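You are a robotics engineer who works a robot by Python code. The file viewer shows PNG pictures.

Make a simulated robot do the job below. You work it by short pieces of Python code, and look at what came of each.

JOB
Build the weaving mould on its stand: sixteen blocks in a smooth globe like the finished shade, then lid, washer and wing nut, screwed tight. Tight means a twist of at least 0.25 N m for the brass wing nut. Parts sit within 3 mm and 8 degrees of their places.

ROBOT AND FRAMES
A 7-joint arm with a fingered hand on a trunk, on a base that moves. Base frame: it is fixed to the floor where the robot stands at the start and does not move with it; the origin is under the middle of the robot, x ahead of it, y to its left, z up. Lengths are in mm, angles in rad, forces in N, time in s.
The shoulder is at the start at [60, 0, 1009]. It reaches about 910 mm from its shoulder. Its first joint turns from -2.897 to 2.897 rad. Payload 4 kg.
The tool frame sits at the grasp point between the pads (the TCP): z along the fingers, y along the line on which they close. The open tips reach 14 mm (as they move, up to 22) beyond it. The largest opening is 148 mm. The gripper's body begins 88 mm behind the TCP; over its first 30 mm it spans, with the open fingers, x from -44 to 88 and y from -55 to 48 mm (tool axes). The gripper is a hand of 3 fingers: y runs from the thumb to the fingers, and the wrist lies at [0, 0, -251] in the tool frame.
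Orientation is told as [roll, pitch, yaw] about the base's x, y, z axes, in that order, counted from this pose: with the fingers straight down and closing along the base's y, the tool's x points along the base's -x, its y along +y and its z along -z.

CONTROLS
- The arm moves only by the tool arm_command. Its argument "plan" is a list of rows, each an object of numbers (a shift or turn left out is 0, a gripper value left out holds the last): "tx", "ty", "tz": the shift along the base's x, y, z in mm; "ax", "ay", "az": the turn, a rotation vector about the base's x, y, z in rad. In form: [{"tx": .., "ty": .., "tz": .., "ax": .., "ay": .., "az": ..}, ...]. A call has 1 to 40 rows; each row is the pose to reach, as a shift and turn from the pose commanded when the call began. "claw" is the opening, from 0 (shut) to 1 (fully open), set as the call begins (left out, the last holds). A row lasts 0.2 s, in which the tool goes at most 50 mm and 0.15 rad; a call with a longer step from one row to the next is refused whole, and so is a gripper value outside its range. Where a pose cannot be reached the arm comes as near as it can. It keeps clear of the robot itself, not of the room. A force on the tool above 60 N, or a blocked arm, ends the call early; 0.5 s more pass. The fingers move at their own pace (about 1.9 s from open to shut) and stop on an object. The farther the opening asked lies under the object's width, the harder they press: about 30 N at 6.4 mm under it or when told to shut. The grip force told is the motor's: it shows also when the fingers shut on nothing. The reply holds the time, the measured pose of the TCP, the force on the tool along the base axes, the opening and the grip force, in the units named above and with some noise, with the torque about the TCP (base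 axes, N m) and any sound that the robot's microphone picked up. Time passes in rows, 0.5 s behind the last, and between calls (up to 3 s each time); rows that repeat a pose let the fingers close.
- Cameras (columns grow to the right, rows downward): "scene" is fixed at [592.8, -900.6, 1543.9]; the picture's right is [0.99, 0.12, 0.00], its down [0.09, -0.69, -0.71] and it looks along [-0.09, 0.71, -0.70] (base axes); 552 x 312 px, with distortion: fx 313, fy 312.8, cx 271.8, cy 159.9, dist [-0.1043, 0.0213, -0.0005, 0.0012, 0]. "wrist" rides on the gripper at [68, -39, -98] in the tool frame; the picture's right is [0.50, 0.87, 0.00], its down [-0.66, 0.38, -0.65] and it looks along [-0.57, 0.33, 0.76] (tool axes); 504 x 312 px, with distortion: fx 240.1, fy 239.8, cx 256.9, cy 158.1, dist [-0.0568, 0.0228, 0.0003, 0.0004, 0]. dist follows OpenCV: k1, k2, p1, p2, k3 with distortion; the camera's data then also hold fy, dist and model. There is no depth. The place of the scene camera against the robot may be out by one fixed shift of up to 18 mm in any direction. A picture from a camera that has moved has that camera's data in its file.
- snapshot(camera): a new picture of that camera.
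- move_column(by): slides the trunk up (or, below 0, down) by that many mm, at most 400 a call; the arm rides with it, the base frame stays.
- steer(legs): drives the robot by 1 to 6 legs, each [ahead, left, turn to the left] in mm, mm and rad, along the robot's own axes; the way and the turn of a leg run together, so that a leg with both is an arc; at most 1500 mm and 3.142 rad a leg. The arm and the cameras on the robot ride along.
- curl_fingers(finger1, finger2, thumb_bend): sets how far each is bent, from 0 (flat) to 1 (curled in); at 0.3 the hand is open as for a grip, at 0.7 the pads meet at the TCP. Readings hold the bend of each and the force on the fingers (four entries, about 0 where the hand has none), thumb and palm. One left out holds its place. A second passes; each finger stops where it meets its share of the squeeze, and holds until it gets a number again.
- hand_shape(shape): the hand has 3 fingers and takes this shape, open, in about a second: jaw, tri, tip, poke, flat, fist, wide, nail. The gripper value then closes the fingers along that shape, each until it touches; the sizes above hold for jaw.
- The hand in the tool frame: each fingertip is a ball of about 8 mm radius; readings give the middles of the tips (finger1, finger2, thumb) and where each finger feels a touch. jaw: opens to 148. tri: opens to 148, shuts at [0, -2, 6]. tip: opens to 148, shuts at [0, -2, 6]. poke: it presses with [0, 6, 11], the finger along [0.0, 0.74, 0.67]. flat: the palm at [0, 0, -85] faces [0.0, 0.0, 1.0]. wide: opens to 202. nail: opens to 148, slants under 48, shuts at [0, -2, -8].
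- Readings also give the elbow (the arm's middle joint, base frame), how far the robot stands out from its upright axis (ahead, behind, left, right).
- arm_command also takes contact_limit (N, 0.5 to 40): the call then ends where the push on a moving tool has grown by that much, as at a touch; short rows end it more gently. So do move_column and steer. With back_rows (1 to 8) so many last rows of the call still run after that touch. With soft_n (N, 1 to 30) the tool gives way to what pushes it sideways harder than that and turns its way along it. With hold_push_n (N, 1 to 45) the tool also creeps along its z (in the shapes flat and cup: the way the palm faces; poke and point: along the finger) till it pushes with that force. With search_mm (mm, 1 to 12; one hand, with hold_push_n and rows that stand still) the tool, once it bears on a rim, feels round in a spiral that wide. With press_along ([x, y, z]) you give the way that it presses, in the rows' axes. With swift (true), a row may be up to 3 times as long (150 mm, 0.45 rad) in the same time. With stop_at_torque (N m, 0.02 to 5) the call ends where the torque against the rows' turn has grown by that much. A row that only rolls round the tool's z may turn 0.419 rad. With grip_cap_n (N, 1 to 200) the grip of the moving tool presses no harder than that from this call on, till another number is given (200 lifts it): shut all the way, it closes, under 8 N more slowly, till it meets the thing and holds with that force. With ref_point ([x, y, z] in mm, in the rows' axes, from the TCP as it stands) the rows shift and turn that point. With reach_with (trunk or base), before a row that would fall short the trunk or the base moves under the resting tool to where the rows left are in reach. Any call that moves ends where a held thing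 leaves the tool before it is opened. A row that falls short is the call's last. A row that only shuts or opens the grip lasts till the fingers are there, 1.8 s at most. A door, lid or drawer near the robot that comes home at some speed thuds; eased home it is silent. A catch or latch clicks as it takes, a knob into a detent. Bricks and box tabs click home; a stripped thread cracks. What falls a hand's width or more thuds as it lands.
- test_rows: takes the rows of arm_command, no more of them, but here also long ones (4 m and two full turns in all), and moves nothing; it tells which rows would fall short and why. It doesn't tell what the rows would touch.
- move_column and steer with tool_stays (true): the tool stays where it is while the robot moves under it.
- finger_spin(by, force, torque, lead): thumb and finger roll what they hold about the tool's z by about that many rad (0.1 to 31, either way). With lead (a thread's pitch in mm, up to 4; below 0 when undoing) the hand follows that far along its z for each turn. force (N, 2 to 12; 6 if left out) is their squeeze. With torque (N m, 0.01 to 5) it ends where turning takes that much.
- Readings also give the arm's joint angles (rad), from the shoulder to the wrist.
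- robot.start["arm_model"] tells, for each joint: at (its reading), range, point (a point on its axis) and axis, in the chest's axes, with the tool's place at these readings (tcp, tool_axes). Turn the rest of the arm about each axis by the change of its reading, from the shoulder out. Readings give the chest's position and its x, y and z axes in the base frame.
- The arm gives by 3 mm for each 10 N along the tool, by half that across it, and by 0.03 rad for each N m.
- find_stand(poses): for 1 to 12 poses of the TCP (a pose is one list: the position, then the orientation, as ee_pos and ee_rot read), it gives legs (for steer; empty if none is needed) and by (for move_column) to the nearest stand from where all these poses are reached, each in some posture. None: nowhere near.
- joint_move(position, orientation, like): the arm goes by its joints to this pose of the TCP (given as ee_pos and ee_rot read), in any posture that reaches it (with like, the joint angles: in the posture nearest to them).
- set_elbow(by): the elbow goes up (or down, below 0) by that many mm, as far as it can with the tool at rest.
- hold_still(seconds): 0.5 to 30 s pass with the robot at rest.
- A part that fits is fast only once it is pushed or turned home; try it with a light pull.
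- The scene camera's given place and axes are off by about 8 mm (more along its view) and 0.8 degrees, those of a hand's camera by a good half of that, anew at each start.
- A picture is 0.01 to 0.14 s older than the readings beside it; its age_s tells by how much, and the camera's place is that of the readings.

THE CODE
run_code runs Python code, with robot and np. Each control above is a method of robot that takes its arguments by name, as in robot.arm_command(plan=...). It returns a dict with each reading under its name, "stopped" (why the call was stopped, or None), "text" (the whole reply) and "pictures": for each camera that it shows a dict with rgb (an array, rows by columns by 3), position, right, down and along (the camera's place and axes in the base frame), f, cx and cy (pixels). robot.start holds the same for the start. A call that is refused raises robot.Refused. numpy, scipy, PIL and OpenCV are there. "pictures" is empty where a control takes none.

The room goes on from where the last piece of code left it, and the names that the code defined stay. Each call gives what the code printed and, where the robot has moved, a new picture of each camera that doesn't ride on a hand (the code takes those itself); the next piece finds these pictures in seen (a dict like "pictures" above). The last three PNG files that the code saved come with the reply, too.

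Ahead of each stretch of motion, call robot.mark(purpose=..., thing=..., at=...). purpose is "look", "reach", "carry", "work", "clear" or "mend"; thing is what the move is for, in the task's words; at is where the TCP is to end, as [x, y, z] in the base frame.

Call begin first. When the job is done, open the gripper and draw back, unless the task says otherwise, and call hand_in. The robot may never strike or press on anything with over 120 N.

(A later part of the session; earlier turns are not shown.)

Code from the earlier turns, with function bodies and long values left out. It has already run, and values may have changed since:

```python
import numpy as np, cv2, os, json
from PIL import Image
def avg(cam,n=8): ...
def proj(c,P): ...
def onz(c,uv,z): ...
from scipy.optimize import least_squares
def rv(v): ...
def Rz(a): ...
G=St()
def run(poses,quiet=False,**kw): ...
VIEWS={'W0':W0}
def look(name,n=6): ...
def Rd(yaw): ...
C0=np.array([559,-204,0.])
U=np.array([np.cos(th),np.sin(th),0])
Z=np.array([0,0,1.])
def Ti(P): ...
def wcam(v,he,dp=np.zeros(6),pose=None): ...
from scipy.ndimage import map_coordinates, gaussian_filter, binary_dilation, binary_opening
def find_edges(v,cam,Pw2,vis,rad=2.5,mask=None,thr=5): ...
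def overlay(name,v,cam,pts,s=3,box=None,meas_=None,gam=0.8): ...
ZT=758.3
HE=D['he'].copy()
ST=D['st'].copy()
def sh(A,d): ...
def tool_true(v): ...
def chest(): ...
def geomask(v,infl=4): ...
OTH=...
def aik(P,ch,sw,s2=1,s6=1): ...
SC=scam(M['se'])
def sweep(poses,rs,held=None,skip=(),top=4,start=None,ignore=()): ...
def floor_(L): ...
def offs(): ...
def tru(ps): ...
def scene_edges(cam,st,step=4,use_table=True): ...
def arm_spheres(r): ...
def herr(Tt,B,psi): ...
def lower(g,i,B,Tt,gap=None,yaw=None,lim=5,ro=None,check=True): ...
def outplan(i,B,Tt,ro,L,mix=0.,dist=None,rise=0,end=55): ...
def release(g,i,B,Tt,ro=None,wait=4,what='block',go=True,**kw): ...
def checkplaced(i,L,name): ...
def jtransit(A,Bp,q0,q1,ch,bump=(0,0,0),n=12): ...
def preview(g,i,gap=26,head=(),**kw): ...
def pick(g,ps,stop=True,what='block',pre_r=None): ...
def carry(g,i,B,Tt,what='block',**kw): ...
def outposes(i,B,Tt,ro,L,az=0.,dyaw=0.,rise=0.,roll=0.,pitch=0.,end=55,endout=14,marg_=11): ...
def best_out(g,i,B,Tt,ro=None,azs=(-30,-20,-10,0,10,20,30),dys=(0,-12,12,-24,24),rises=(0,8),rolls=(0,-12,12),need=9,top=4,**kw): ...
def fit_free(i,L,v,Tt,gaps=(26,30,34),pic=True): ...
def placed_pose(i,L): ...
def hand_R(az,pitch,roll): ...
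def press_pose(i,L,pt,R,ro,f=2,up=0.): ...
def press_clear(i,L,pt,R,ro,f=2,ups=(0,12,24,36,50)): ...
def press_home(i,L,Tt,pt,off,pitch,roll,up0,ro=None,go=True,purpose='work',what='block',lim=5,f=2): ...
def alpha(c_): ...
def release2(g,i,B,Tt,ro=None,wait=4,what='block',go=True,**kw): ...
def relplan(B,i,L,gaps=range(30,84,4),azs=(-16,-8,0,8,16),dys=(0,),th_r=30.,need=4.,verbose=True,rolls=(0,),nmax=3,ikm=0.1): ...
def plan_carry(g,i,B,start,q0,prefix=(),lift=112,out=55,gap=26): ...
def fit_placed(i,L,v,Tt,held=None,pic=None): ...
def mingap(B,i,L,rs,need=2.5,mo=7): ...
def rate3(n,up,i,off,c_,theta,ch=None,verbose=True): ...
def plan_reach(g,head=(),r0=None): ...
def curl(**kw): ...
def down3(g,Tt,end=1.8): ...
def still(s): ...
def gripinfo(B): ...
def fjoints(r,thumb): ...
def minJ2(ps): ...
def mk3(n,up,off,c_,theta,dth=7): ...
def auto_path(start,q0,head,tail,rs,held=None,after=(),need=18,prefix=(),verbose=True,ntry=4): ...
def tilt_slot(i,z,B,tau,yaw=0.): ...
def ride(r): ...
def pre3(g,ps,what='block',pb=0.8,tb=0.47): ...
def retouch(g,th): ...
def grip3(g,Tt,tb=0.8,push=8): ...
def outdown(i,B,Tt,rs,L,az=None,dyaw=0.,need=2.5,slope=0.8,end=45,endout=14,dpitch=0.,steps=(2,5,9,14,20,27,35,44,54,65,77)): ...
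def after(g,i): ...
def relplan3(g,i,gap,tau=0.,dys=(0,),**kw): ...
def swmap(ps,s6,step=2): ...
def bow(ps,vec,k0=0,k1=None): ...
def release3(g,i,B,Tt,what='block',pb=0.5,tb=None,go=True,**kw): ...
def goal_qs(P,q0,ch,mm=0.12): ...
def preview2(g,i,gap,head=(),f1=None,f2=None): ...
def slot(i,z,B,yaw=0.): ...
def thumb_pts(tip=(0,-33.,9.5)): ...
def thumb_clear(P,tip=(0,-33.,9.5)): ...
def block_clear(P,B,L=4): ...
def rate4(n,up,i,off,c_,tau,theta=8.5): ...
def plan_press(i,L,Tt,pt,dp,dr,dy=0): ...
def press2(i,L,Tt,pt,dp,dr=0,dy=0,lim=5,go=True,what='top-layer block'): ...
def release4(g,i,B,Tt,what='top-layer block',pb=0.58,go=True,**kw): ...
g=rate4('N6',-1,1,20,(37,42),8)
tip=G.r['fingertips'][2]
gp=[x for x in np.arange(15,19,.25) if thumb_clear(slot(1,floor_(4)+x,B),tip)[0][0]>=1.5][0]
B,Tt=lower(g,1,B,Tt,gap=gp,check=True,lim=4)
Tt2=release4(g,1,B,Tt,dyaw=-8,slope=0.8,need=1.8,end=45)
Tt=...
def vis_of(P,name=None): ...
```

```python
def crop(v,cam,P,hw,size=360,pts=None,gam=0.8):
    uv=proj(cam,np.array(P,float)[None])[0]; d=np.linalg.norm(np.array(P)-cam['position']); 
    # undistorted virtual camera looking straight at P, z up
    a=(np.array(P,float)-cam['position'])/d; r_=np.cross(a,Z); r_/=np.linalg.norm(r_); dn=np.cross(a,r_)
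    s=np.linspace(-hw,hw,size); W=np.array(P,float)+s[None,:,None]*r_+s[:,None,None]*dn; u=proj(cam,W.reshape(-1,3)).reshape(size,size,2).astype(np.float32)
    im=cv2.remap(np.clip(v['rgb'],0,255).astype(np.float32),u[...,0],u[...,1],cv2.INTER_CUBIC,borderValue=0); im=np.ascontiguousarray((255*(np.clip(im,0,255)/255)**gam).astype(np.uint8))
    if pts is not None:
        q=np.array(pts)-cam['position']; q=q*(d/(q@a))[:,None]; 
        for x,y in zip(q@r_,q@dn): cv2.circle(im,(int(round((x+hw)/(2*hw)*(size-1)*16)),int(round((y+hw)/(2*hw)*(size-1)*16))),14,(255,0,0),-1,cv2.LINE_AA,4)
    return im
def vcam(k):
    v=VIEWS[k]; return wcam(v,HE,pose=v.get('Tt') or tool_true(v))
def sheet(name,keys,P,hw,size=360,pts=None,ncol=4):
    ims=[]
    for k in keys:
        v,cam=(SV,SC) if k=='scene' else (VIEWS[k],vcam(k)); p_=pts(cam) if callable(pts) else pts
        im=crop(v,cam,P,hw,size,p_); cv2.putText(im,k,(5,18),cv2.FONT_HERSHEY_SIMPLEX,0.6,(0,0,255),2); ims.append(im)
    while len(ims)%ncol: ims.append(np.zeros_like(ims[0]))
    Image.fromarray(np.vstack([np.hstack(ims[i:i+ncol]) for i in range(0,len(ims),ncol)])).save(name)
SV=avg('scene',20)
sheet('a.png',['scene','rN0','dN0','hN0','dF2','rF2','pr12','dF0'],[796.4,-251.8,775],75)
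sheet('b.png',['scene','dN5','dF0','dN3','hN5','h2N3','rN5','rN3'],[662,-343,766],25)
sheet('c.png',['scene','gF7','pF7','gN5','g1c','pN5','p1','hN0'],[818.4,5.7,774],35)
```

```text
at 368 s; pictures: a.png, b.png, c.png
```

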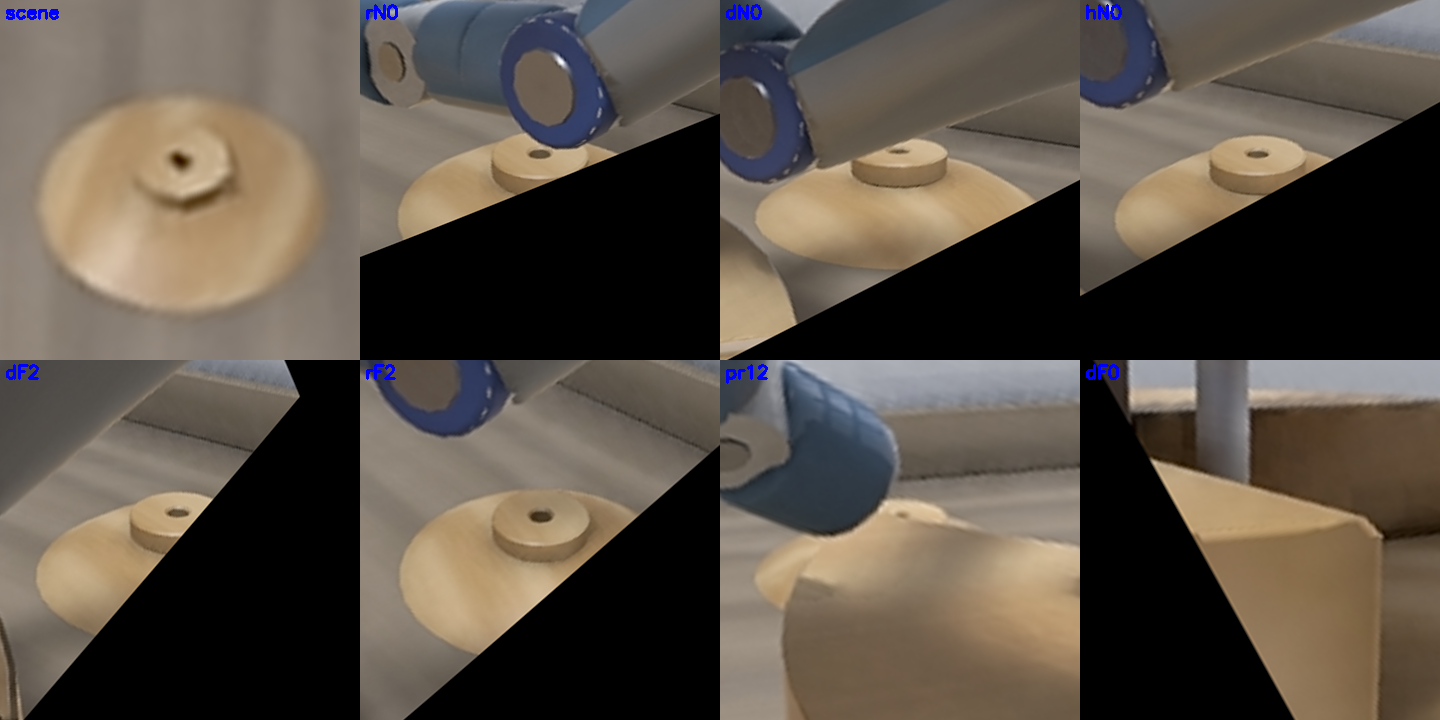

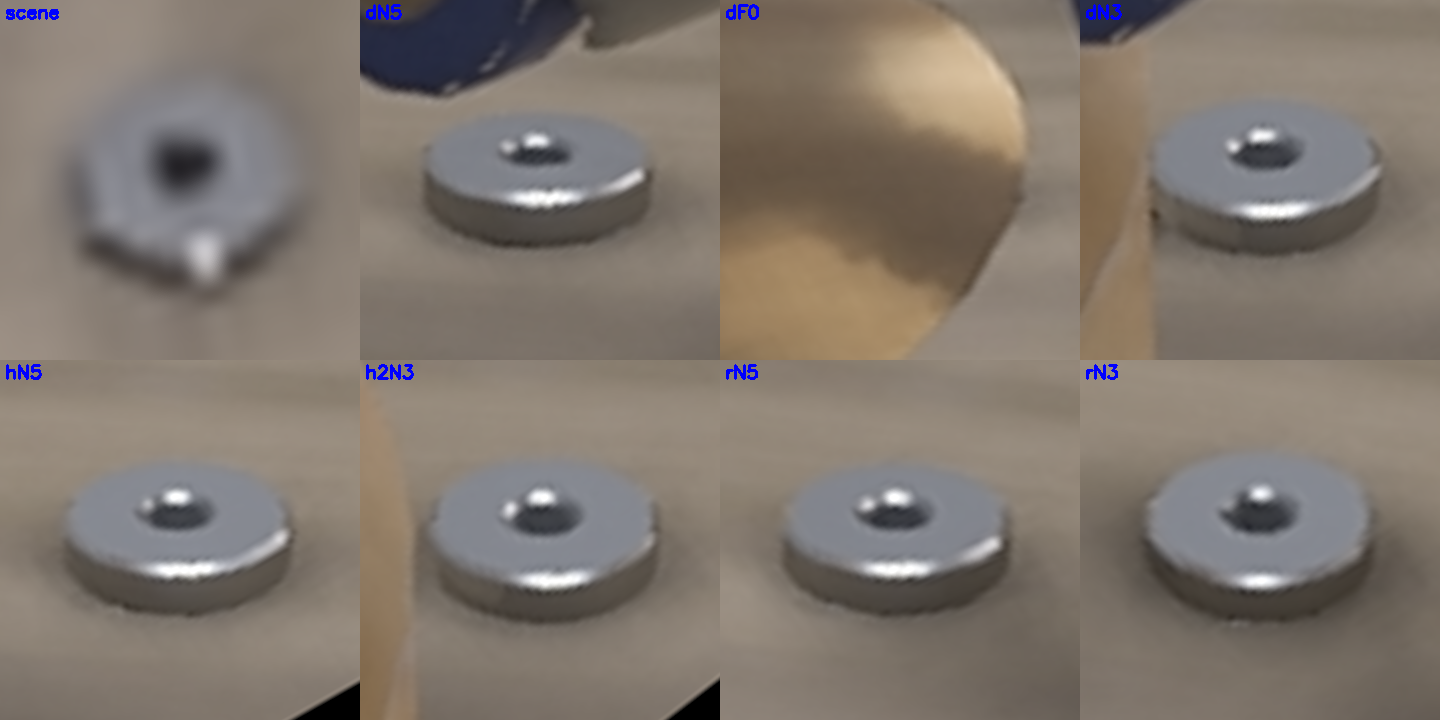

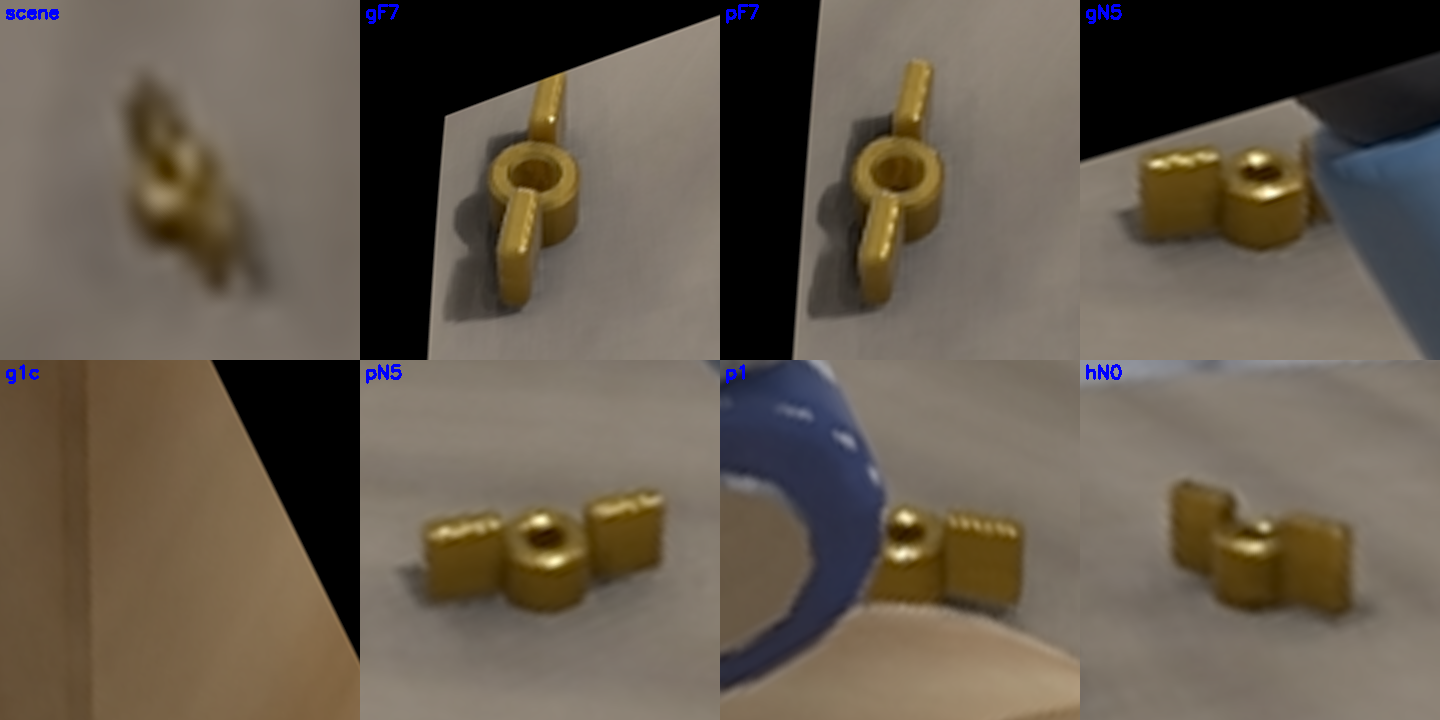

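```python
def circ(c,r,z,a,R=None):
    p=lambda a:np.c_[r*np.cos(a),r*np.sin(a),np.full(len(a),z)]
    W=np.stack([p(a),p(a+1e-4)],1)
    return (W if R is None else W@R.T)+c
AA=np.linspace(0,2*np.pi,96,endpoint=False)
def facing(c,cam,a,R=None):
    d=cam['position']-c; d=d if R is None else R.T@d; return (np.cos(a)*d[0]+np.sin(a)*d[1])/np.hypot(*d[:2])
def lid_edges(x,cam,c=None,R=None):
    c=np.r_[x[:2],ZT] if c is None else c; rb,rk,zk0,zk1,rh,zb=x[2:8]; f=facing(c,cam,AA,R); el=np.arcsin((cam['position']-c)[2]/np.linalg.norm(cam['position']-c))
    E=[circ(c,rb,zb,AA,R),circ(c,rk,zk1,AA,R),circ(c,rk,zk0,AA,R),circ(c,rh,zk1,AA[::4],R)]
    V=[f>(-0.1 if el<0.6 else -0.6 if el<0.8 else -2),f<0.15,f>0.4,np.ones(24,bool)]
    return np.concatenate(E),np.concatenate(V)
def wash_edges(x,cam,c=None,R=None):
    c=np.r_[x[:2],ZT] if c is None else c; r,h,rh=x[2:5]; a=AA[::2]; f=facing(c,cam,a,R)
    E=[circ(c,r-0.3,h-0.3,a,R),circ(c,r-0.2,0.3,a,R),circ(c,rh,h,AA[::6],R)]; V=[f<0.0,f>0.1,facing(c,cam,AA[::6],R)>0.1]
    return np.concatenate(E),np.concatenate(V)
def fitrev(edges,x0,sx,keys,rads=(2.5,1.8,1.2),soff=0.7,usemask=True,thr=4):
    x=np.r_[x0,np.zeros(2*len(keys))].astype(float); n=len(x0); VS=[(SV,SC) if k=='scene' else (VIEWS[k],vcam(k)) for k in keys]
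    for rad in rads:
        sets=[]
        for j,(v,cam) in enumerate(VS):
            E,V=edges(x[:n],cam); mk=None if keys[j]=='scene' or not usemask else geomask(v,2)
            d=np.linalg.norm(E[:,0].mean(0)-cam['position']); sft=(cam['right']*x[n+2*j]+cam['down']*x[n+2*j+1])
            sets.append(find_edges(v,cam,E+sft,V,rad*(0.5 if keys[j]=='scene' else 1),mk,thr))
        def rr(x):
            o=[]
            for j,((v,cam),e) in enumerate(zip(VS,sets)):
                E,V=edges(x[:n],cam); o.append(((proj(cam,E[e[0],0]+cam['right']*x[n+2*j]+cam['down']*x[n+2*j+1])-e[1])*e[2]).sum(1)*np.sqrt(e[3]))
            return np.concatenate(o)
        def f(x): r=rr(x)/0.2; return np.r_[np.sign(r)*np.sqrt(np.log1p(r*r))*0.6,(x[:n]-x0)/sx,x[n:]/soff]
        s_=least_squares(f,x); x=s_.x
    sd=np.sqrt(np.diag(np.linalg.inv(s_.jac.T@s_.jac))); print(x[:n].round(2),'sd',sd[:n].round(2),'off',x[n:].round(1),'n',[len(e[0]) for e in sets],'med',np.median(np.abs(rr(x))).round(2)); return x[:n]
lk=['scene','rN0','dN0','hN0','dF2','rF2','c2','h2']
LID=fitrev(lid_edges,np.array([796.4,-251.8,60,20,15,24,4.8,0.5]),np.array([3,3,3,3,3,3,1,1.]),lk)
wk=['scene','dN5','dN3','hN5','h2N3','rN5','rN3','dF3']
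WSH=fitrev(wash_edges,np.array([662,-343,16,7.5,4.8]),np.array([3,3,2,2,1.]),wk,usemask=False)
sheet('a.png',lk,np.r_[LID[:2],775],75,pts=lambda c:(lambda E,V:E[V,0])(*lid_edges(LID,c)))
sheet('b.png',wk,np.r_[WSH[:2],766],25,pts=lambda c:(lambda E,V:E[V,0])(*wash_edges(WSH,c)))
```

```text
[ 796.39 -251.39   59.44   19.57   16.32   25.47    4.24    1.21] sd [0.52 0.3  0.13 0.07 0.35 0.34 0.07 0.38] off [ 0.4  0.8  0.2  0.4  0.1  0.1 -0.1 -0.8  0.7  0.  -0.8  0.1  0.2 -0.2  1.  -0. ] n [181, 26, 68, 106, 87, 133, 108, 129] med 0.13
[ 662.65 -343.15   15.63    7.92    5.22] sd [0.38 0.28 0.09 0.14 0.12] off [-1.3  0.1  0.5 -0.2 -0.1  0.9  0.7 -0.  -0.5  0.4  0.6 -0.4  0.5  0.3  0.   0. ] n [44, 54, 55, 54, 54, 53, 54, 0] med 0.09
at 368 s; pictures: a.png, b.png
```

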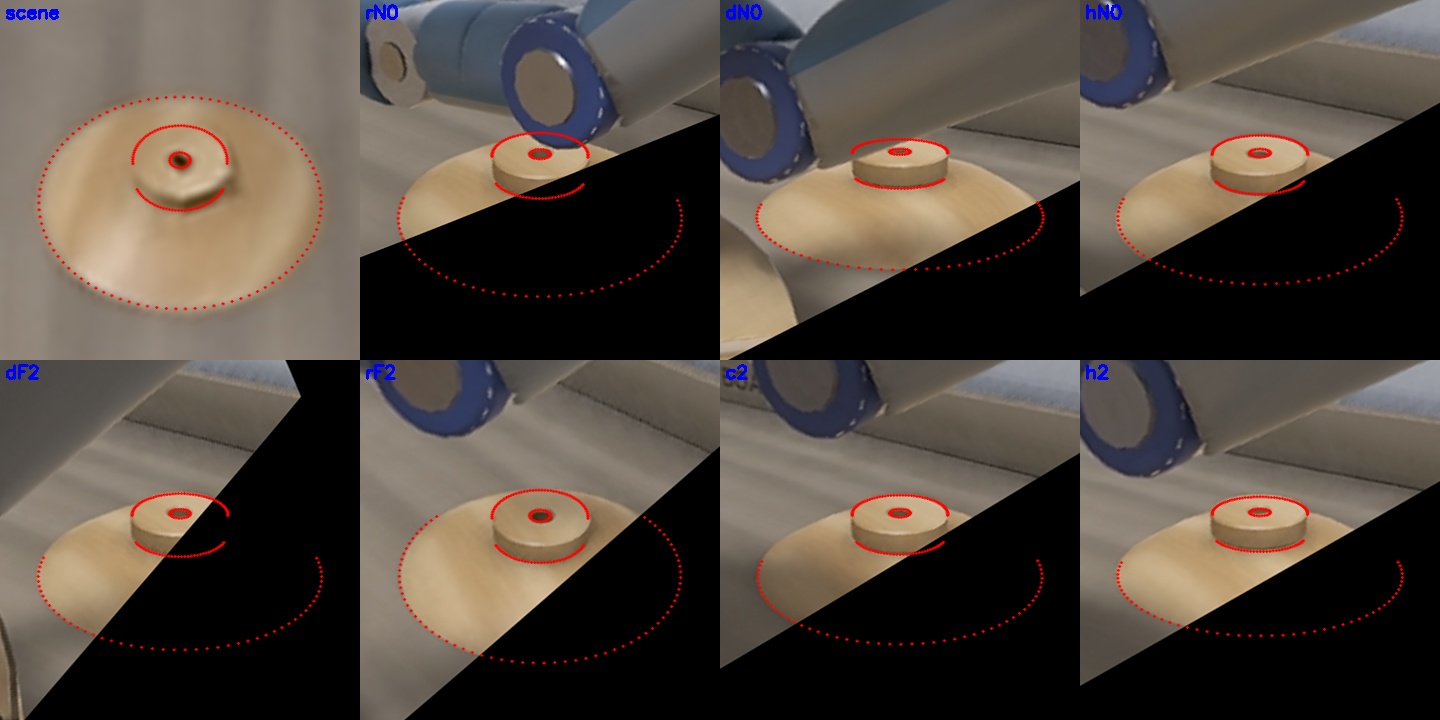

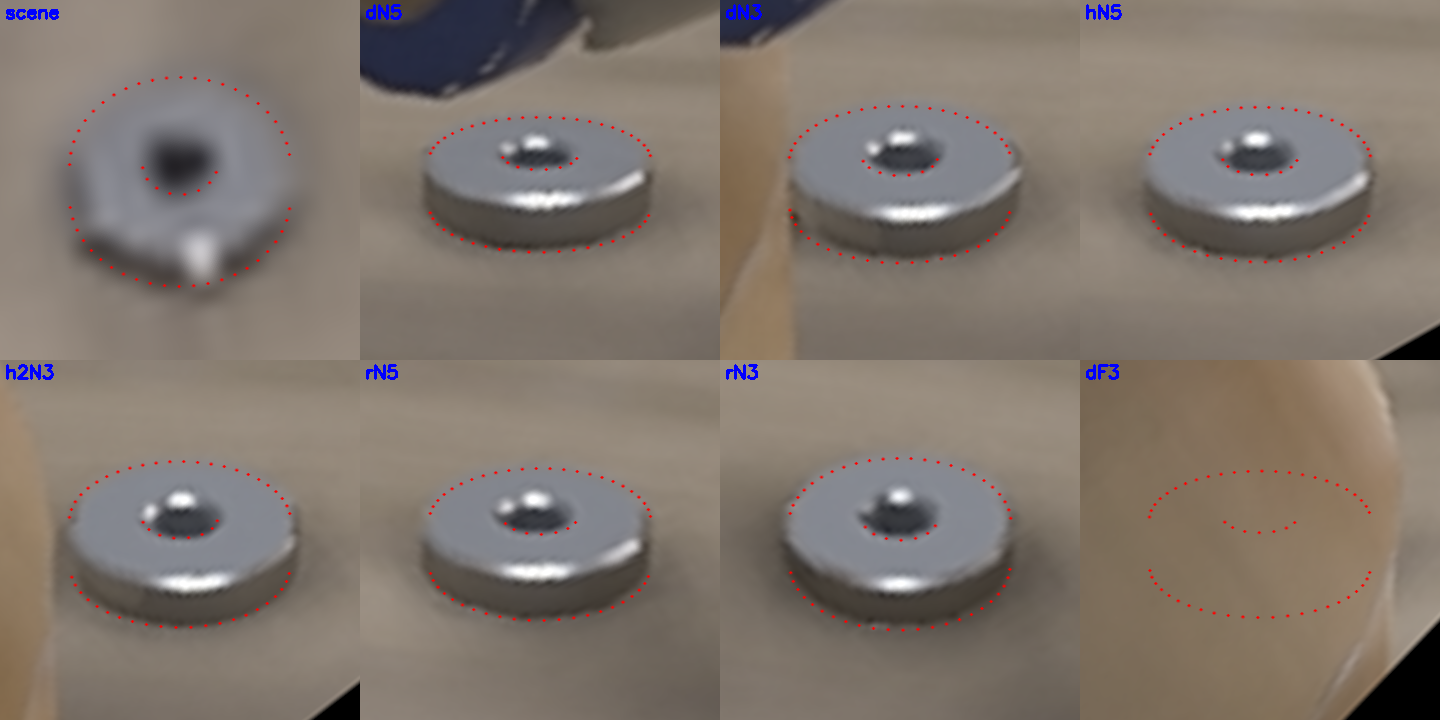

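```python
print(OTH)
ch=chest()
for nm,p in (('lid',[796.4,-251.4,790]),('stud',[564.8,-208.6,945]),('washer',[662.6,-343.1,775]),('nut',[818.4,5.7,776])):
    print(nm)
    for yw in range(-180,180,60):
        o=aik((np.array(p,float),Rd(yw)),ch,0.,1,1); print('  ',yw,None if o is None else np.round(o[0],2))
# thread pitch from close views
ims=[]
for k in ('dF2','hF2','pr34','dN3'):
    v=VIEWS[k]; cam=vcam(k); c=np.r_[ST[:2],0]; d=cam['position']-c; d[2]=0; d/=np.linalg.norm(d); t=np.cross(Z,d)
    zz=np.arange(896,948,0.05); ss=np.arange(-8,8,0.05); W=c+zz[::-1,None,None]*Z+ss[None,:,None]*t+d*np.sqrt(np.maximum(16-ss**2,0))[None,:,None]
    u=proj(cam,W.reshape(-1,3)).reshape(len(zz),len(ss),2).astype(np.float32); im=cv2.remap(v['rgb'].astype(np.float32),u[...,0],u[...,1],cv2.INTER_CUBIC); ims.append(np.clip(im,0,255))
    pr=im[:,120:200].mean((1,2))[::-1]; m=(zz>921)&(zz<938); p_=pr[m]-gaussian_filter(pr,25)[m]; ps_=np.arange(0.9,3,0.01); A=[abs((p_*np.exp(2j*np.pi*zz[m]/q)).sum()) for q in ps_]; print(k,'pitch',ps_[np.argmax(A)].round(2))
im=np.ascontiguousarray(np.hstack(ims).astype(np.uint8))
for z in range(900,948,5): y=int((948-z)/0.05); cv2.line(im,(0,y),(25,y),(255,0,0),1); cv2.putText(im,str(z),(28,y+5),0,0.6,(255,0,0),1)
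Image.fromarray(im).save('a.png')
```

```text
{'lid': (array([ 796.4, -251.8]), 62, 788), 'nut': (array([818.4,   5.7]), 26, 790), 'washer': (array([ 662., -343.]), 17, 771)}
lid
   -180 [0.25 1.27 0.   0.76 0.   1.11 1.33]
   -120 [0.25 1.27 0.   0.76 0.   1.11 0.28]
   -60 [ 0.25  1.27  0.    0.76  0.    1.11 -0.77]
   0 [ 0.25  1.27  0.    0.76  0.    1.11 -1.82]
   60 [ 0.25  1.27  0.    0.76  0.    1.11 -2.86]
   120 [0.25 1.27 0.   0.76 0.   1.11 2.37]
stud
   -180 [0.28 0.33 0.   2.   0.   0.81 1.29]
   -120 [0.28 0.33 0.   2.   0.   0.81 0.24]
   -60 [ 0.28  0.33  0.    2.    0.    0.81 -0.81]
   0 [ 0.28  0.33  0.    2.    0.    0.81 -1.85]
   60 [ 0.28  0.33  0.    2.    0.    0.81 -2.9 ]
   120 [0.28 0.33 0.   2.   0.   0.81 2.34]
washer
   -180 [0.47 0.99 0.   1.42 0.   0.73 1.1 ]
   -120 [0.47 0.99 0.   1.42 0.   0.73 0.05]
   -60 [ 0.47  0.99  0.    1.42  0.    0.73 -0.99]
   0 [ 0.47  0.99  0.    1.42  0.    0.73 -2.04]
   60 [ 0.47  0.99  0.    1.42  0.    0.73 -3.09]
   120 [0.47 0.99 0.   1.42 0.   0.73 2.15]
nut
   -180 [-0.16  1.37  0.    0.6   0.    1.17  1.73]
   -120 [-0.16  1.37  0.    0.6   0.    1.17  0.68]
   -60 [-0.16  1.37  0.    0.6   0.    1.17 -0.37]
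   0 [-0.16  1.37  0.    0.6   0.    1.17 -1.41]
   60 [-0.16  1.37  0.    0.6   0.    1.17 -2.46]
   120 [-0.16  1.37  0.    0.6   0.    1.17  2.78]
dF2 pitch 1.23
hF2 pitch 1.24
pr34 pitch 1.24
dN3 pitch 1.21
at 368 s; pictures: a.png
```

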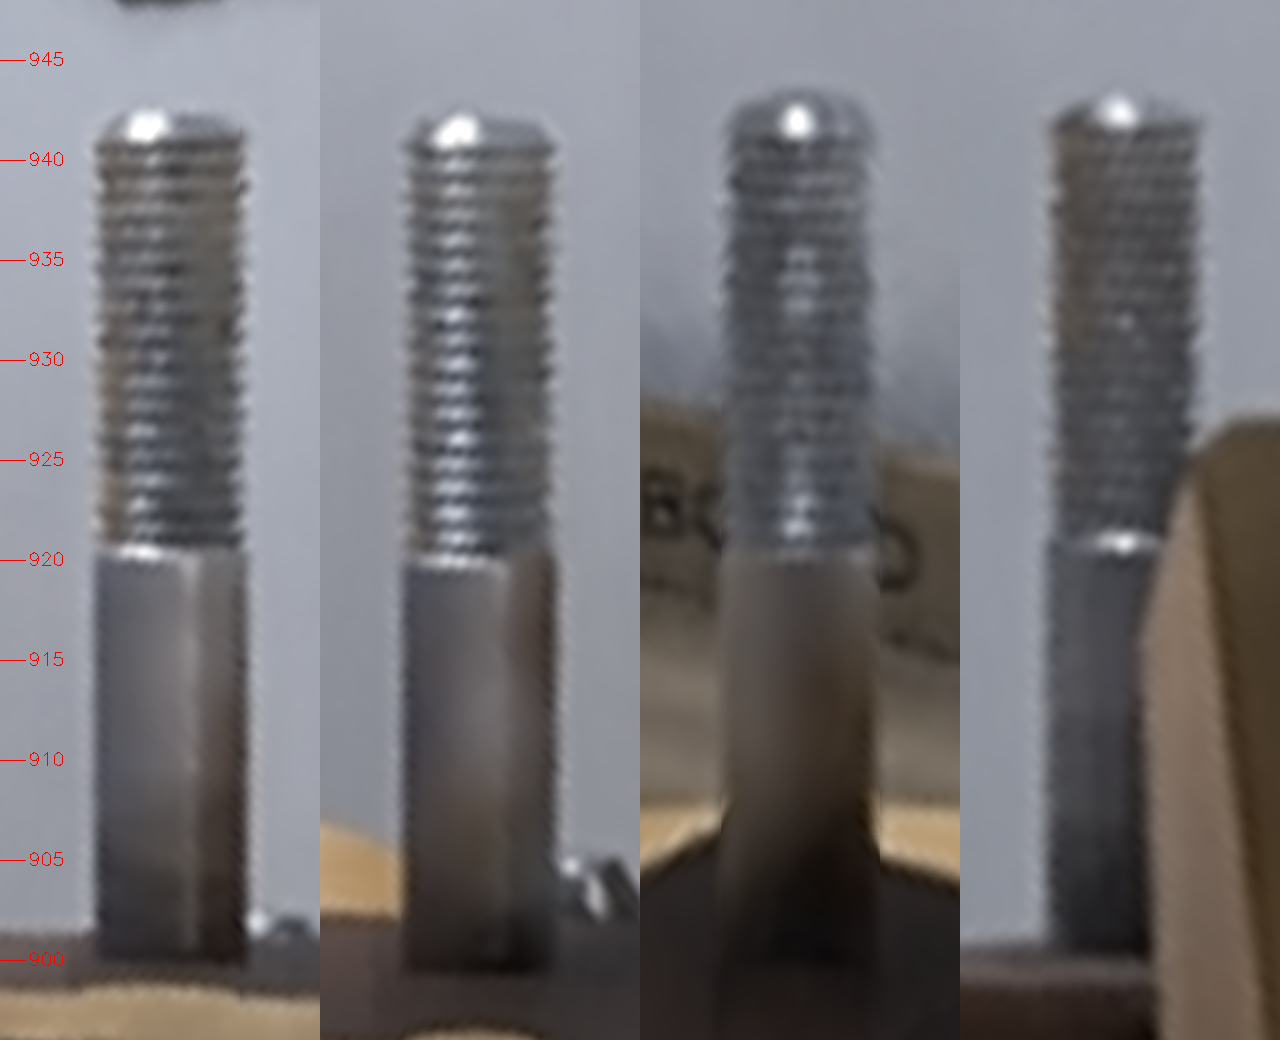

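```python
def nut_edges(x,cam,c=None,R=None):
    c=np.r_[x[:2],ZT] if c is None else c; Rr=Rz(x[2]) if R is None else R; rh,hh,wl,wt,wh,wb=x[3:9]; q=Rr.T@(cam['position']-c); a=AA[::3]; f=(np.cos(a)*q[0]+np.sin(a)*q[1])/np.hypot(*q[:2])
    free=np.abs(np.sin(a))>0.55; E=[circ(0,rh-0.3,hh-0.3,a),circ(0,rh-0.2,0.3,a)]; V=[(f<0)&free,(f>0.1)&free]
    def seg(A,B,n,ok):
        s=(np.arange(n)+.5)/n; A,B=np.array(A,float),np.array(B,float); E.append(np.stack([A+(B-A)*s[:,None],A+(B-A)*(s[:,None]+1e-4)],1)); V.append(np.full(n,bool(ok)))
    sy=np.sign(q[1]); 
    for sx in (-1,1):
        front=sx*q[0]>wl; side=abs(q[1])>0.35*np.hypot(*q[:2])
        seg([sx*(rh+2),-sy*(wt-.3),wh-.3],[sx*(wl-1.5),-sy*(wt-.3),wh-.3],6,True)
        seg([sx*(rh+2),sy*(wt-.3),wb+.3],[sx*(wl-1.5),sy*(wt-.3),wb+.3],6,side or front)
        seg([sx*(wl-.3),(-sy if front else sy)*(wt-.3),wb+2],[sx*(wl-.3),(-sy if front else sy)*(wt-.3),wh-2],6,side or front)
        seg([sx*(wl-.3),-wt+1,wb+.3 if front else wh-.3],[sx*(wl-.3),wt-1,wb+.3 if front else wh-.3],2,True)
    E=np.concatenate(E); V=np.concatenate(V); P=E[:,0]
    # hide points behind hub or wings
    for t in np.linspace(1.5,40,40):
        d=q-P; Q=P+d/np.linalg.norm(d,axis=1,keepdims=True)*t
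        V&=~((np.hypot(Q[:,0],Q[:,1])<rh-0.6)&(Q[:,2]<hh-0.6)|(np.abs(Q[:,0])>rh)&(np.abs(Q[:,0])<wl-0.6)&(np.abs(Q[:,1])<wt-0.6)&(Q[:,2]<wh-0.6)&(Q[:,2]>wb))
    return E@Rr.T+c,V
nk=['gF7','pF7','gN5','pN5','hN0','dN0','rF2','pr34']
best=None
for a0 in (60,75,90,105,120):
    x0=np.array([818.4,5.7,np.radians(a0),8.5,12,24,2.7,18,1.5]); sc=0
    for k in nk:
        E,V=nut_edges(x0,vcam(k)); uv=proj(vcam(k),E[:,0]); im=VIEWS[k]['rgb']; yel=gaussian_filter((im[...,0]+im[...,1])/2-im[...,2],1)/gaussian_filter(im.mean(2),1); sc+=map_coordinates(yel,[uv[:,1],uv[:,0]],order=1).mean()
    print(a0,round(sc,2)); best=(sc,x0) if best is None or sc>best[0] else best
NUT=fitrev(nut_edges,best[1],np.array([2,2,0.15,1.5,2,2,0.8,2,1.5]),nk,rads=(2.5,2,1.5,1.2),thr=8); print('wing dir',np.degrees(NUT[2]))
sheet('c.png',nk,np.r_[NUT[:2],772],35,pts=lambda c:(lambda E,V:E[V,0])(*nut_edges(NUT,c)))
print('back rail',[onz(SC,np.array([u]),ZT).round() for u in ([404.,160],[397,220],[390,280])] if 1 else '')
```

```text
60 5.27
75 5.43
90 5.28
105 5.15
120 4.98
[816.92   5.98   1.48   6.86  12.61  23.61   3.05  18.58   1.23] sd [0.29 0.33 0.   0.1  0.24 0.16 0.11 0.21 0.21] off [ 0.3 -0.5  0.2 -0.3 -0.2  0.3 -0.4 -0.8  0.9 -0.9  1.3  0.4 -0.  -0.4 -0.1  0. ] n [32, 33, 29, 58, 44, 45, 44, 45] med 0.2
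wing dir 84.65777540204037
back rail [array([[988., -33., 762.]]), array([[ 918., -314.,  762.]]), array([[ 870., -515.,  762.]])]
at 368 s; pictures: c.png
```

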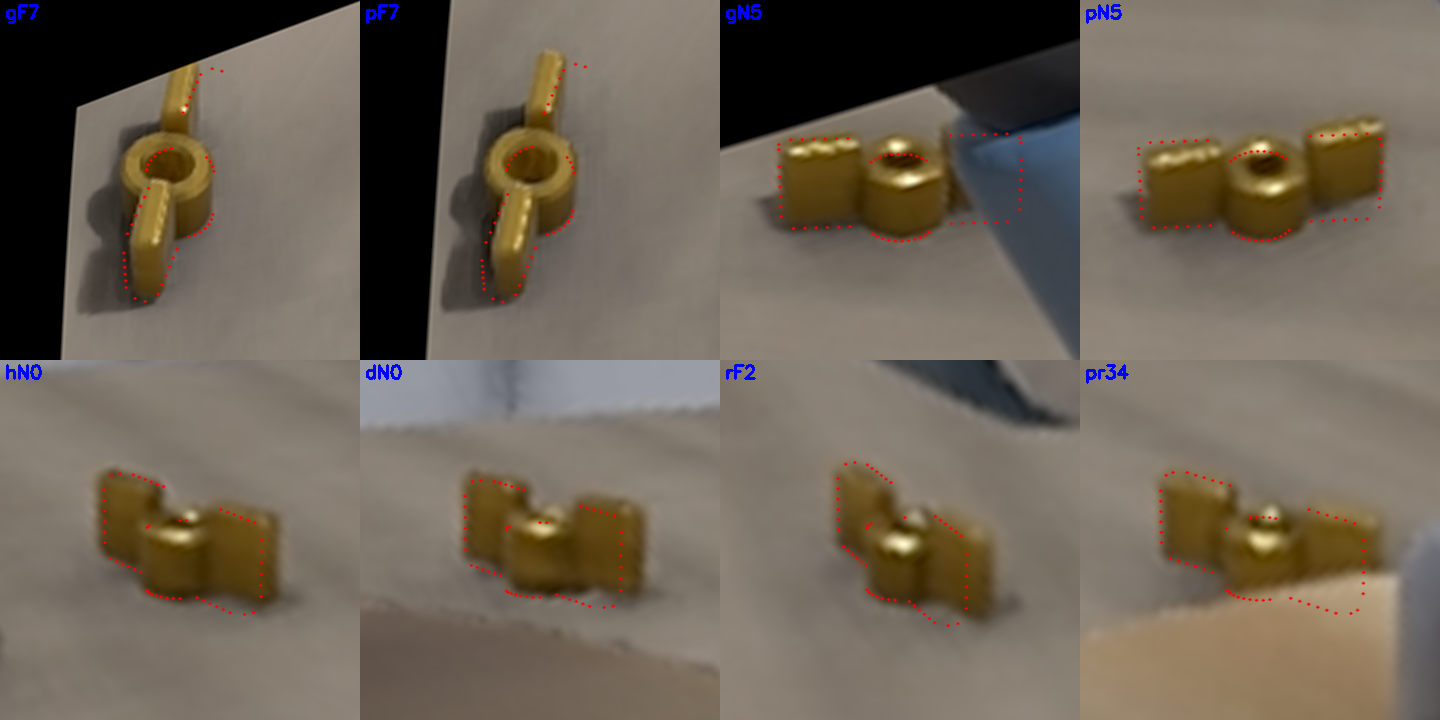

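```python
NUT=fitrev(nut_edges,np.array([818.4,5.7,np.radians(93),8.5,12.5,24,2.7,18.5,2]),np.array([2,2,0.15,0.5,2,2,0.8,2,1.5]),nk,rads=(2,1.5,1.2,1.2),thr=8); print('wing dir',np.degrees(NUT[2]))
sheet('c.png',nk,np.r_[NUT[:2],772],35,pts=lambda c:(lambda E,V:E[V,0])(*nut_edges(NUT,c)))
```

```text
[818.7    5.05   1.63   8.59  12.43  23.68   2.94  16.96   2.07] sd [0.28 0.31 0.   0.1  0.24 0.1  0.07 0.17 0.17] off [ 0.  -0.5  0.2  0.2  0.3  0.7 -0.1 -0.4  0.2 -0.9  0.5  0.5 -0.7 -0.1 -0.6 -0.3] n [37, 44, 30, 60, 52, 47, 55, 53] med 0.14
wing dir 93.12503251200738
at 368 s; pictures: c.png
```

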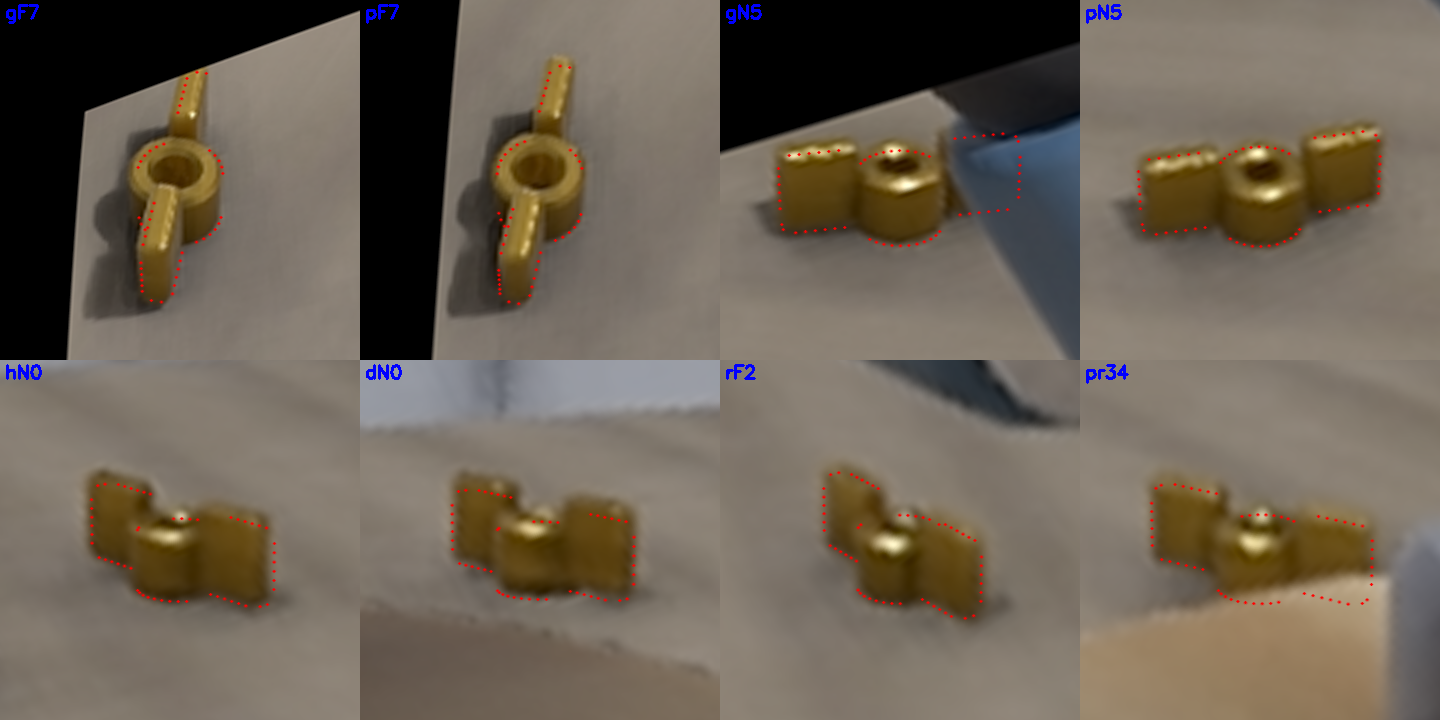

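```python
NUT[7]=19.3; G.curl=False; G.off=G.p-Tt[0]; print(G.off)
OTH['lid']=(LID[:2].copy(),60,ZT+26); OTH['nut']=(NUT[:2].copy(),25,ZT+20); OTH['washer']=(WSH[:2].copy(),16,ZT+8)
PL=(np.r_[LID[:2],ZT+28.5],Rd(-168)); cur=(G.p.copy(),G.R.copy()); pk=sh(PL,G.off)
G.qf=lambda q:q[5]>0
ps,q1=auto_path(cur,np.array(G.r['joint angles']),[],[sh(pk,Z*85),sh(pk,Z*42)],[38]*3,after=[pk]); G.qf=None
print([P[0].round().tolist() for P in ps]); print(sweep(tru(ps),[38]*3,top=4))
```

```text
[ 0.9   0.59 -0.64]
Traceback (most recent call last):
  File "code121", line 8, in auto_path
    ends=min(sweep(tru([A]),rs,held,top=1)[0][0],sweep(tru([tail[0]]),rs,held,top=1)[0][0])
             ~~~~~^^^^^^^^^^^^^^^^^^^^^^^^
  File "code43", line 19, in sweep
    for k,d in dists(np.concatenate(Ws),np.tile(S[:,3],len(Ws)),skip).items():
               ~~~~~^^^^^^^^^^^^^^^^^^^^^^^^^^^^^^^^^^^^^^^^^^^^^^^^^
  File "code30", line 18, in dists
    out['table']=np.hypot(np.maximum(-170-Ti(W)[:,0],0),np.maximum(W[:,2]-ZT,0))-rad
                                          ~~^^^
  File "code8", line 5, in Ti
    def Ti(P): P=np.array(P,float); return np.stack([(P-C0)@U,(P-C0)@V,P[...,2]],-1)
                                                              ~~~~~~^~
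ValueError: matmul: Input operand 1 has a mismatch in its core dimension 0, with gufunc signature (n?,k),(k,m?)->(n?,m?) (size 104 is different from 3)
at 368 s; pictures: none, as the robot has not moved
```

```python
import types,dis
def gl(code,acc):
    for ins in dis.get_instructions(code):
        if ins.opname=='LOAD_GLOBAL': acc.add(ins.argval)
    for c_ in code.co_consts:
        if isinstance(c_,types.CodeType): gl(c_,acc)
use={}
for n_,f_ in list(globals().items()):
    if isinstance(f_,types.FunctionType) and f_.__code__.co_filename.startswith('code'):
        a_=set(); gl(f_.__code__,a_)
        for x_ in a_:
            if x_ in globals() and len(x_)<=4 and not callable(globals()[x_]): use.setdefault(x_,[]).append(n_)
print({k_:v_[:4] for k_,v_ in use.items()})
print(U,C0); V=np.cross(Z,U); print(V, Ti(np.array([[564.8,-208.6,762]])))
```

```text
{'cv2': ['save', 'ray', 'overlay', 'geomask'], 'np': ['save', 'avg', 'K_', 'Rc'], 'R0': ['Rof', 'rpyof'], 'PT': ['fk'], 'AM': ['fk'], 'Q0': ['fk'], 'AX': ['fk'], 'G': ['rows_from', 'path', 'meas', 'run'], 'Z': ['T', 'table_pose', 'grasp', 'm_pose'], 'U': ['T', 'Ti'], 'V': ['T', 'Ti', 'crop_block'], 'C0': ['T', 'Ti'], 'HEp': ['wcam', 'tcam', 'campose_tool'], 'HER': ['wcam', 'tcam', 'campose_tool'], 'S0': ['scam', 'm_edges', 'm_vis', 'bundle'], 'OBS': ['ob', 'res2', 'bundle'], 'BN': ['unpack', 'alledges', 'bundle', 'adopt'], 'VN': ['unpack', 'cams_'], 'BV': ['bedges', 'inside'], 'RH': ['bedges'], 'RS': ['bpose'], 'E': ['res2'], 'res': ['res2'], 'FD': ['hand_spheres', 'grasp', 'geomask', 'face_margins'], 'KIND': ['table_pose', 'clear', 'm_pose', 'm_edges'], 'ZT': ['table_pose', 'clear', 'sdf_stand', 'dists'], 'TH': ['table_pose', 'sdf_block', 'grasp', 'solid'], 'BP': ['table_pose', 'adopt'], 'RAD': ['sdf_block', 'solid',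 'visedges', 'fitblock'], 'CH': ['sdf_block', 'solid', 'visedges', 'fitblock'], 'ONT': ['clear', 'dists', 'scene_edges', 'evalg'], 'HH': ['place_pose', 'visedges', 'fitblock', 'sweep'], 'ST': ['place_pose', 'sdf_stand', 'locate', 'release_gap'], 'HE': ['tool_cam', 'locate', 'both', 'measure'], 'HANG': ['placed_pose', 'release2', 'press_clear', 'press_home'], 'CHX': ['dists'], 'SHD': ['dists'], 'OTH': ['dists', 'release_gap', '_d0', 'gapfor'], 'RT': ['mk'], 'RG': ['ik', 'sols', 'marg'], 'EA': ['aik'], 'LW': ['aik'], 'SH': ['aik'], 'RT0': ['aik'], 'EB': ['aik'], 'RB': ['grasp2'], 'BUL': ['Eb', 'bvis'], 'SC': ['fithand', 'measure', 'checkplaced', 'sheet'], 'BM': ['bvis', 'crop_block'], 'os': ['checkplaced'], 'SV': ['sheet', 'fitrev'], 'YAW': ['fit_placed', 'lower', '_pp0', '_fp0'], 'PAIR': ['rate3', 'rate4'], 'ch': ['swmap'], 'AA': ['lid_edges', 'wash_edges', 'nut_edges'], 'dis': ['gl']}
[ 0.96 -0.28  0.  ] [ 559. -204.    0.]
[ 0.28  0.96 -0.  ] [[  6.84  -2.82 762.  ]]
at 368 s; pictures: none, as the robot has not moved
```

```python
G.qf=lambda q:q[5]>0
ps,q1=auto_path(cur,np.array(G.r['joint angles']),[],[sh(pk,Z*85),sh(pk,Z*42)],[38]*3,after=[pk]); G.qf=None
print([P[0].round().tolist() for P in ps]); print(sweep(tru(ps),[38]*3,top=4))
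```

```text
15 lead [0. 0. 0.] [0.2 1.1 0.  0.8 0.  1.2 1.1] (28.9, 'P1L3', 'Th', 2) J2 0.84 every row is in reach
[[593.0, -109.0, 966.0], [618.0, -126.0, 955.0], [641.0, -143.0, 944.0], [664.0, -158.0, 934.0], [685.0, -173.0, 925.0], [705.0, -187.0, 916.0], [724.0, -200.0, 907.0], [742.0, -212.0, 899.0], [758.0, -223.0, 892.0], [772.0, -233.0, 886.0], [783.0, -241.0, 881.0], [792.0, -247.0, 877.0], [797.0, -250.0, 870.0], [797.0, -251.0, 846.0], [797.0, -251.0, 832.0]]
[(28.8, 'P1L3', 'Th', 3), (29.2, 'P0L4', 'Th', 3), (29.5, 'P0L3', 'Th', 3), (32.1, 'P1L4', 'Th', 3)]
at 368 s; pictures: scene
```

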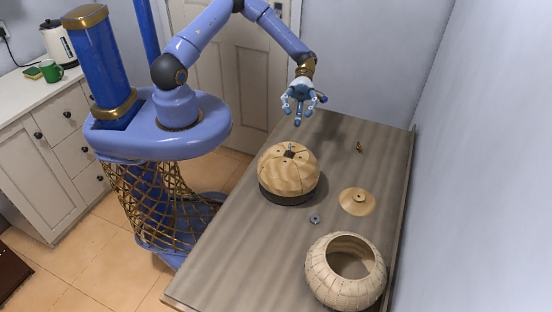

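```python
robot.mark(purpose='reach',thing='lid',at=pk[0].tolist())
r=run(ps,claw=(2*35-16)/148,grip_cap_n=15); print(r['bend'],r['shape'])
def fitobj(edges,par,views,B0,Tt,free=(0,1,2),sp=(3,3,3,.05,.05,.2),rads=(4,2.5,1.5,1.2),thr=5,soff=0.6,pic=None,hw=75):
    """pose of a part (world) from the wrist view and, optionally, the scene view"""
    x=np.zeros(8); sp=np.array([s_ if k in free else 1e-4*s_ for k,s_ in enumerate(sp)],float)
    def P_(x,j=0): return B0[0]+x[:3]+(SC['right']*x[6]+SC['down']*x[7] if j==1 else 0),rv(x[3:6])@B0[1]
    for rad in rads:
        sets=[]
        for j,(v,cam,mk) in enumerate(views):
            Ed,Vd=edges(par,cam,*P_(x,j)); sets.append(find_edges(v,cam,Ed,Vd,rad*(0.5 if j==1 else 1),mk,thr)); 
        loc=[(edges(par,cam,*P_(x,j))[0][e[0],0]-P_(x,j)[0])@P_(x,j)[1] for j,((v,cam,mk),e) in enumerate(zip(views,sets))]
        def rr(x): return np.concatenate([((proj(cam,L_@P_(x,j)[1].T+P_(x,j)[0])-e[1])*e[2]).sum(1)*np.sqrt(e[3]) for j,((v,cam,mk),e,L_) in enumerate(zip(views,sets,loc))])
        def f(x): r_=rr(x)/(0.18*rad); return np.r_[np.sign(r_)*np.sqrt(np.log1p(r_*r_))*0.6,x[:6]/sp,x[6:]/soff]
        s_=least_squares(f,x,x_scale=[1,1,1,.01,.01,.01,1,1]); x=s_.x
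    sd=np.sqrt(np.diag(np.linalg.inv(s_.jac.T@s_.jac))); P=P_(x)
    print('fit',P[0].round(2),'d',x[:3].round(2),'rot',np.degrees(x[3:6]).round(2),'sd',np.r_[sd[:3],np.degrees(sd[3:6])].round(2),'soff',x[6:].round(2),'n',[len(e[0]) for e in sets],'med',np.median(np.abs(rr(x))).round(2))
    if pic:
        Ed,Vd=edges(par,views[0][1],*P); overlay(pic,views[0][0],views[0][1],Ed[Vd,0],3)
    return P
v=look('pLid',6); Tt=tool_true(v); cam=wcam(v,HE,pose=Tt)
PLid=fitobj(lid_edges,LID,[(v,cam,geomask(v,2))],(np.r_[LID[:2],ZT],np.eye(3)),Tt,pic='a.png'); print('cmd-true',G.p-Tt[0])
```

```text
time_s=371.6; stopped=None; ee_pos=[796.9, -251.5, 830.2]; ee_rot=[0.003, 0.002, -2.928]; wrist_force=[-0.1, 0.2, 0.3]; moment=[0.0, -0.02, -0.01]; width=54.7; grip_force=0.0; fingertips=[[29.8, 18.2, 6.0], [-29.4, 18.0, 6.4], [0.0, -35.3, 6.0]]; finger forces=[0.0, 0.1, 0.0, 0.0, 0.1, 0.1]; joint angles=[0.164, 1.199, -0.216, 0.794, 0.218, 1.164, 1.026]
[0.55, 0.55, 0.55] jaw
fit [ 798.33 -250.45  761.42] d [ 1.94  0.94 -0.39] rot [-0. -0.  0.] sd [0.06 0.06 0.12 0.   0.   0.  ] soff [0. 0.] n [171] med 0.15
cmd-true [1.55 0.49 0.95]
at 372 s; pictures: scene, a.png
```

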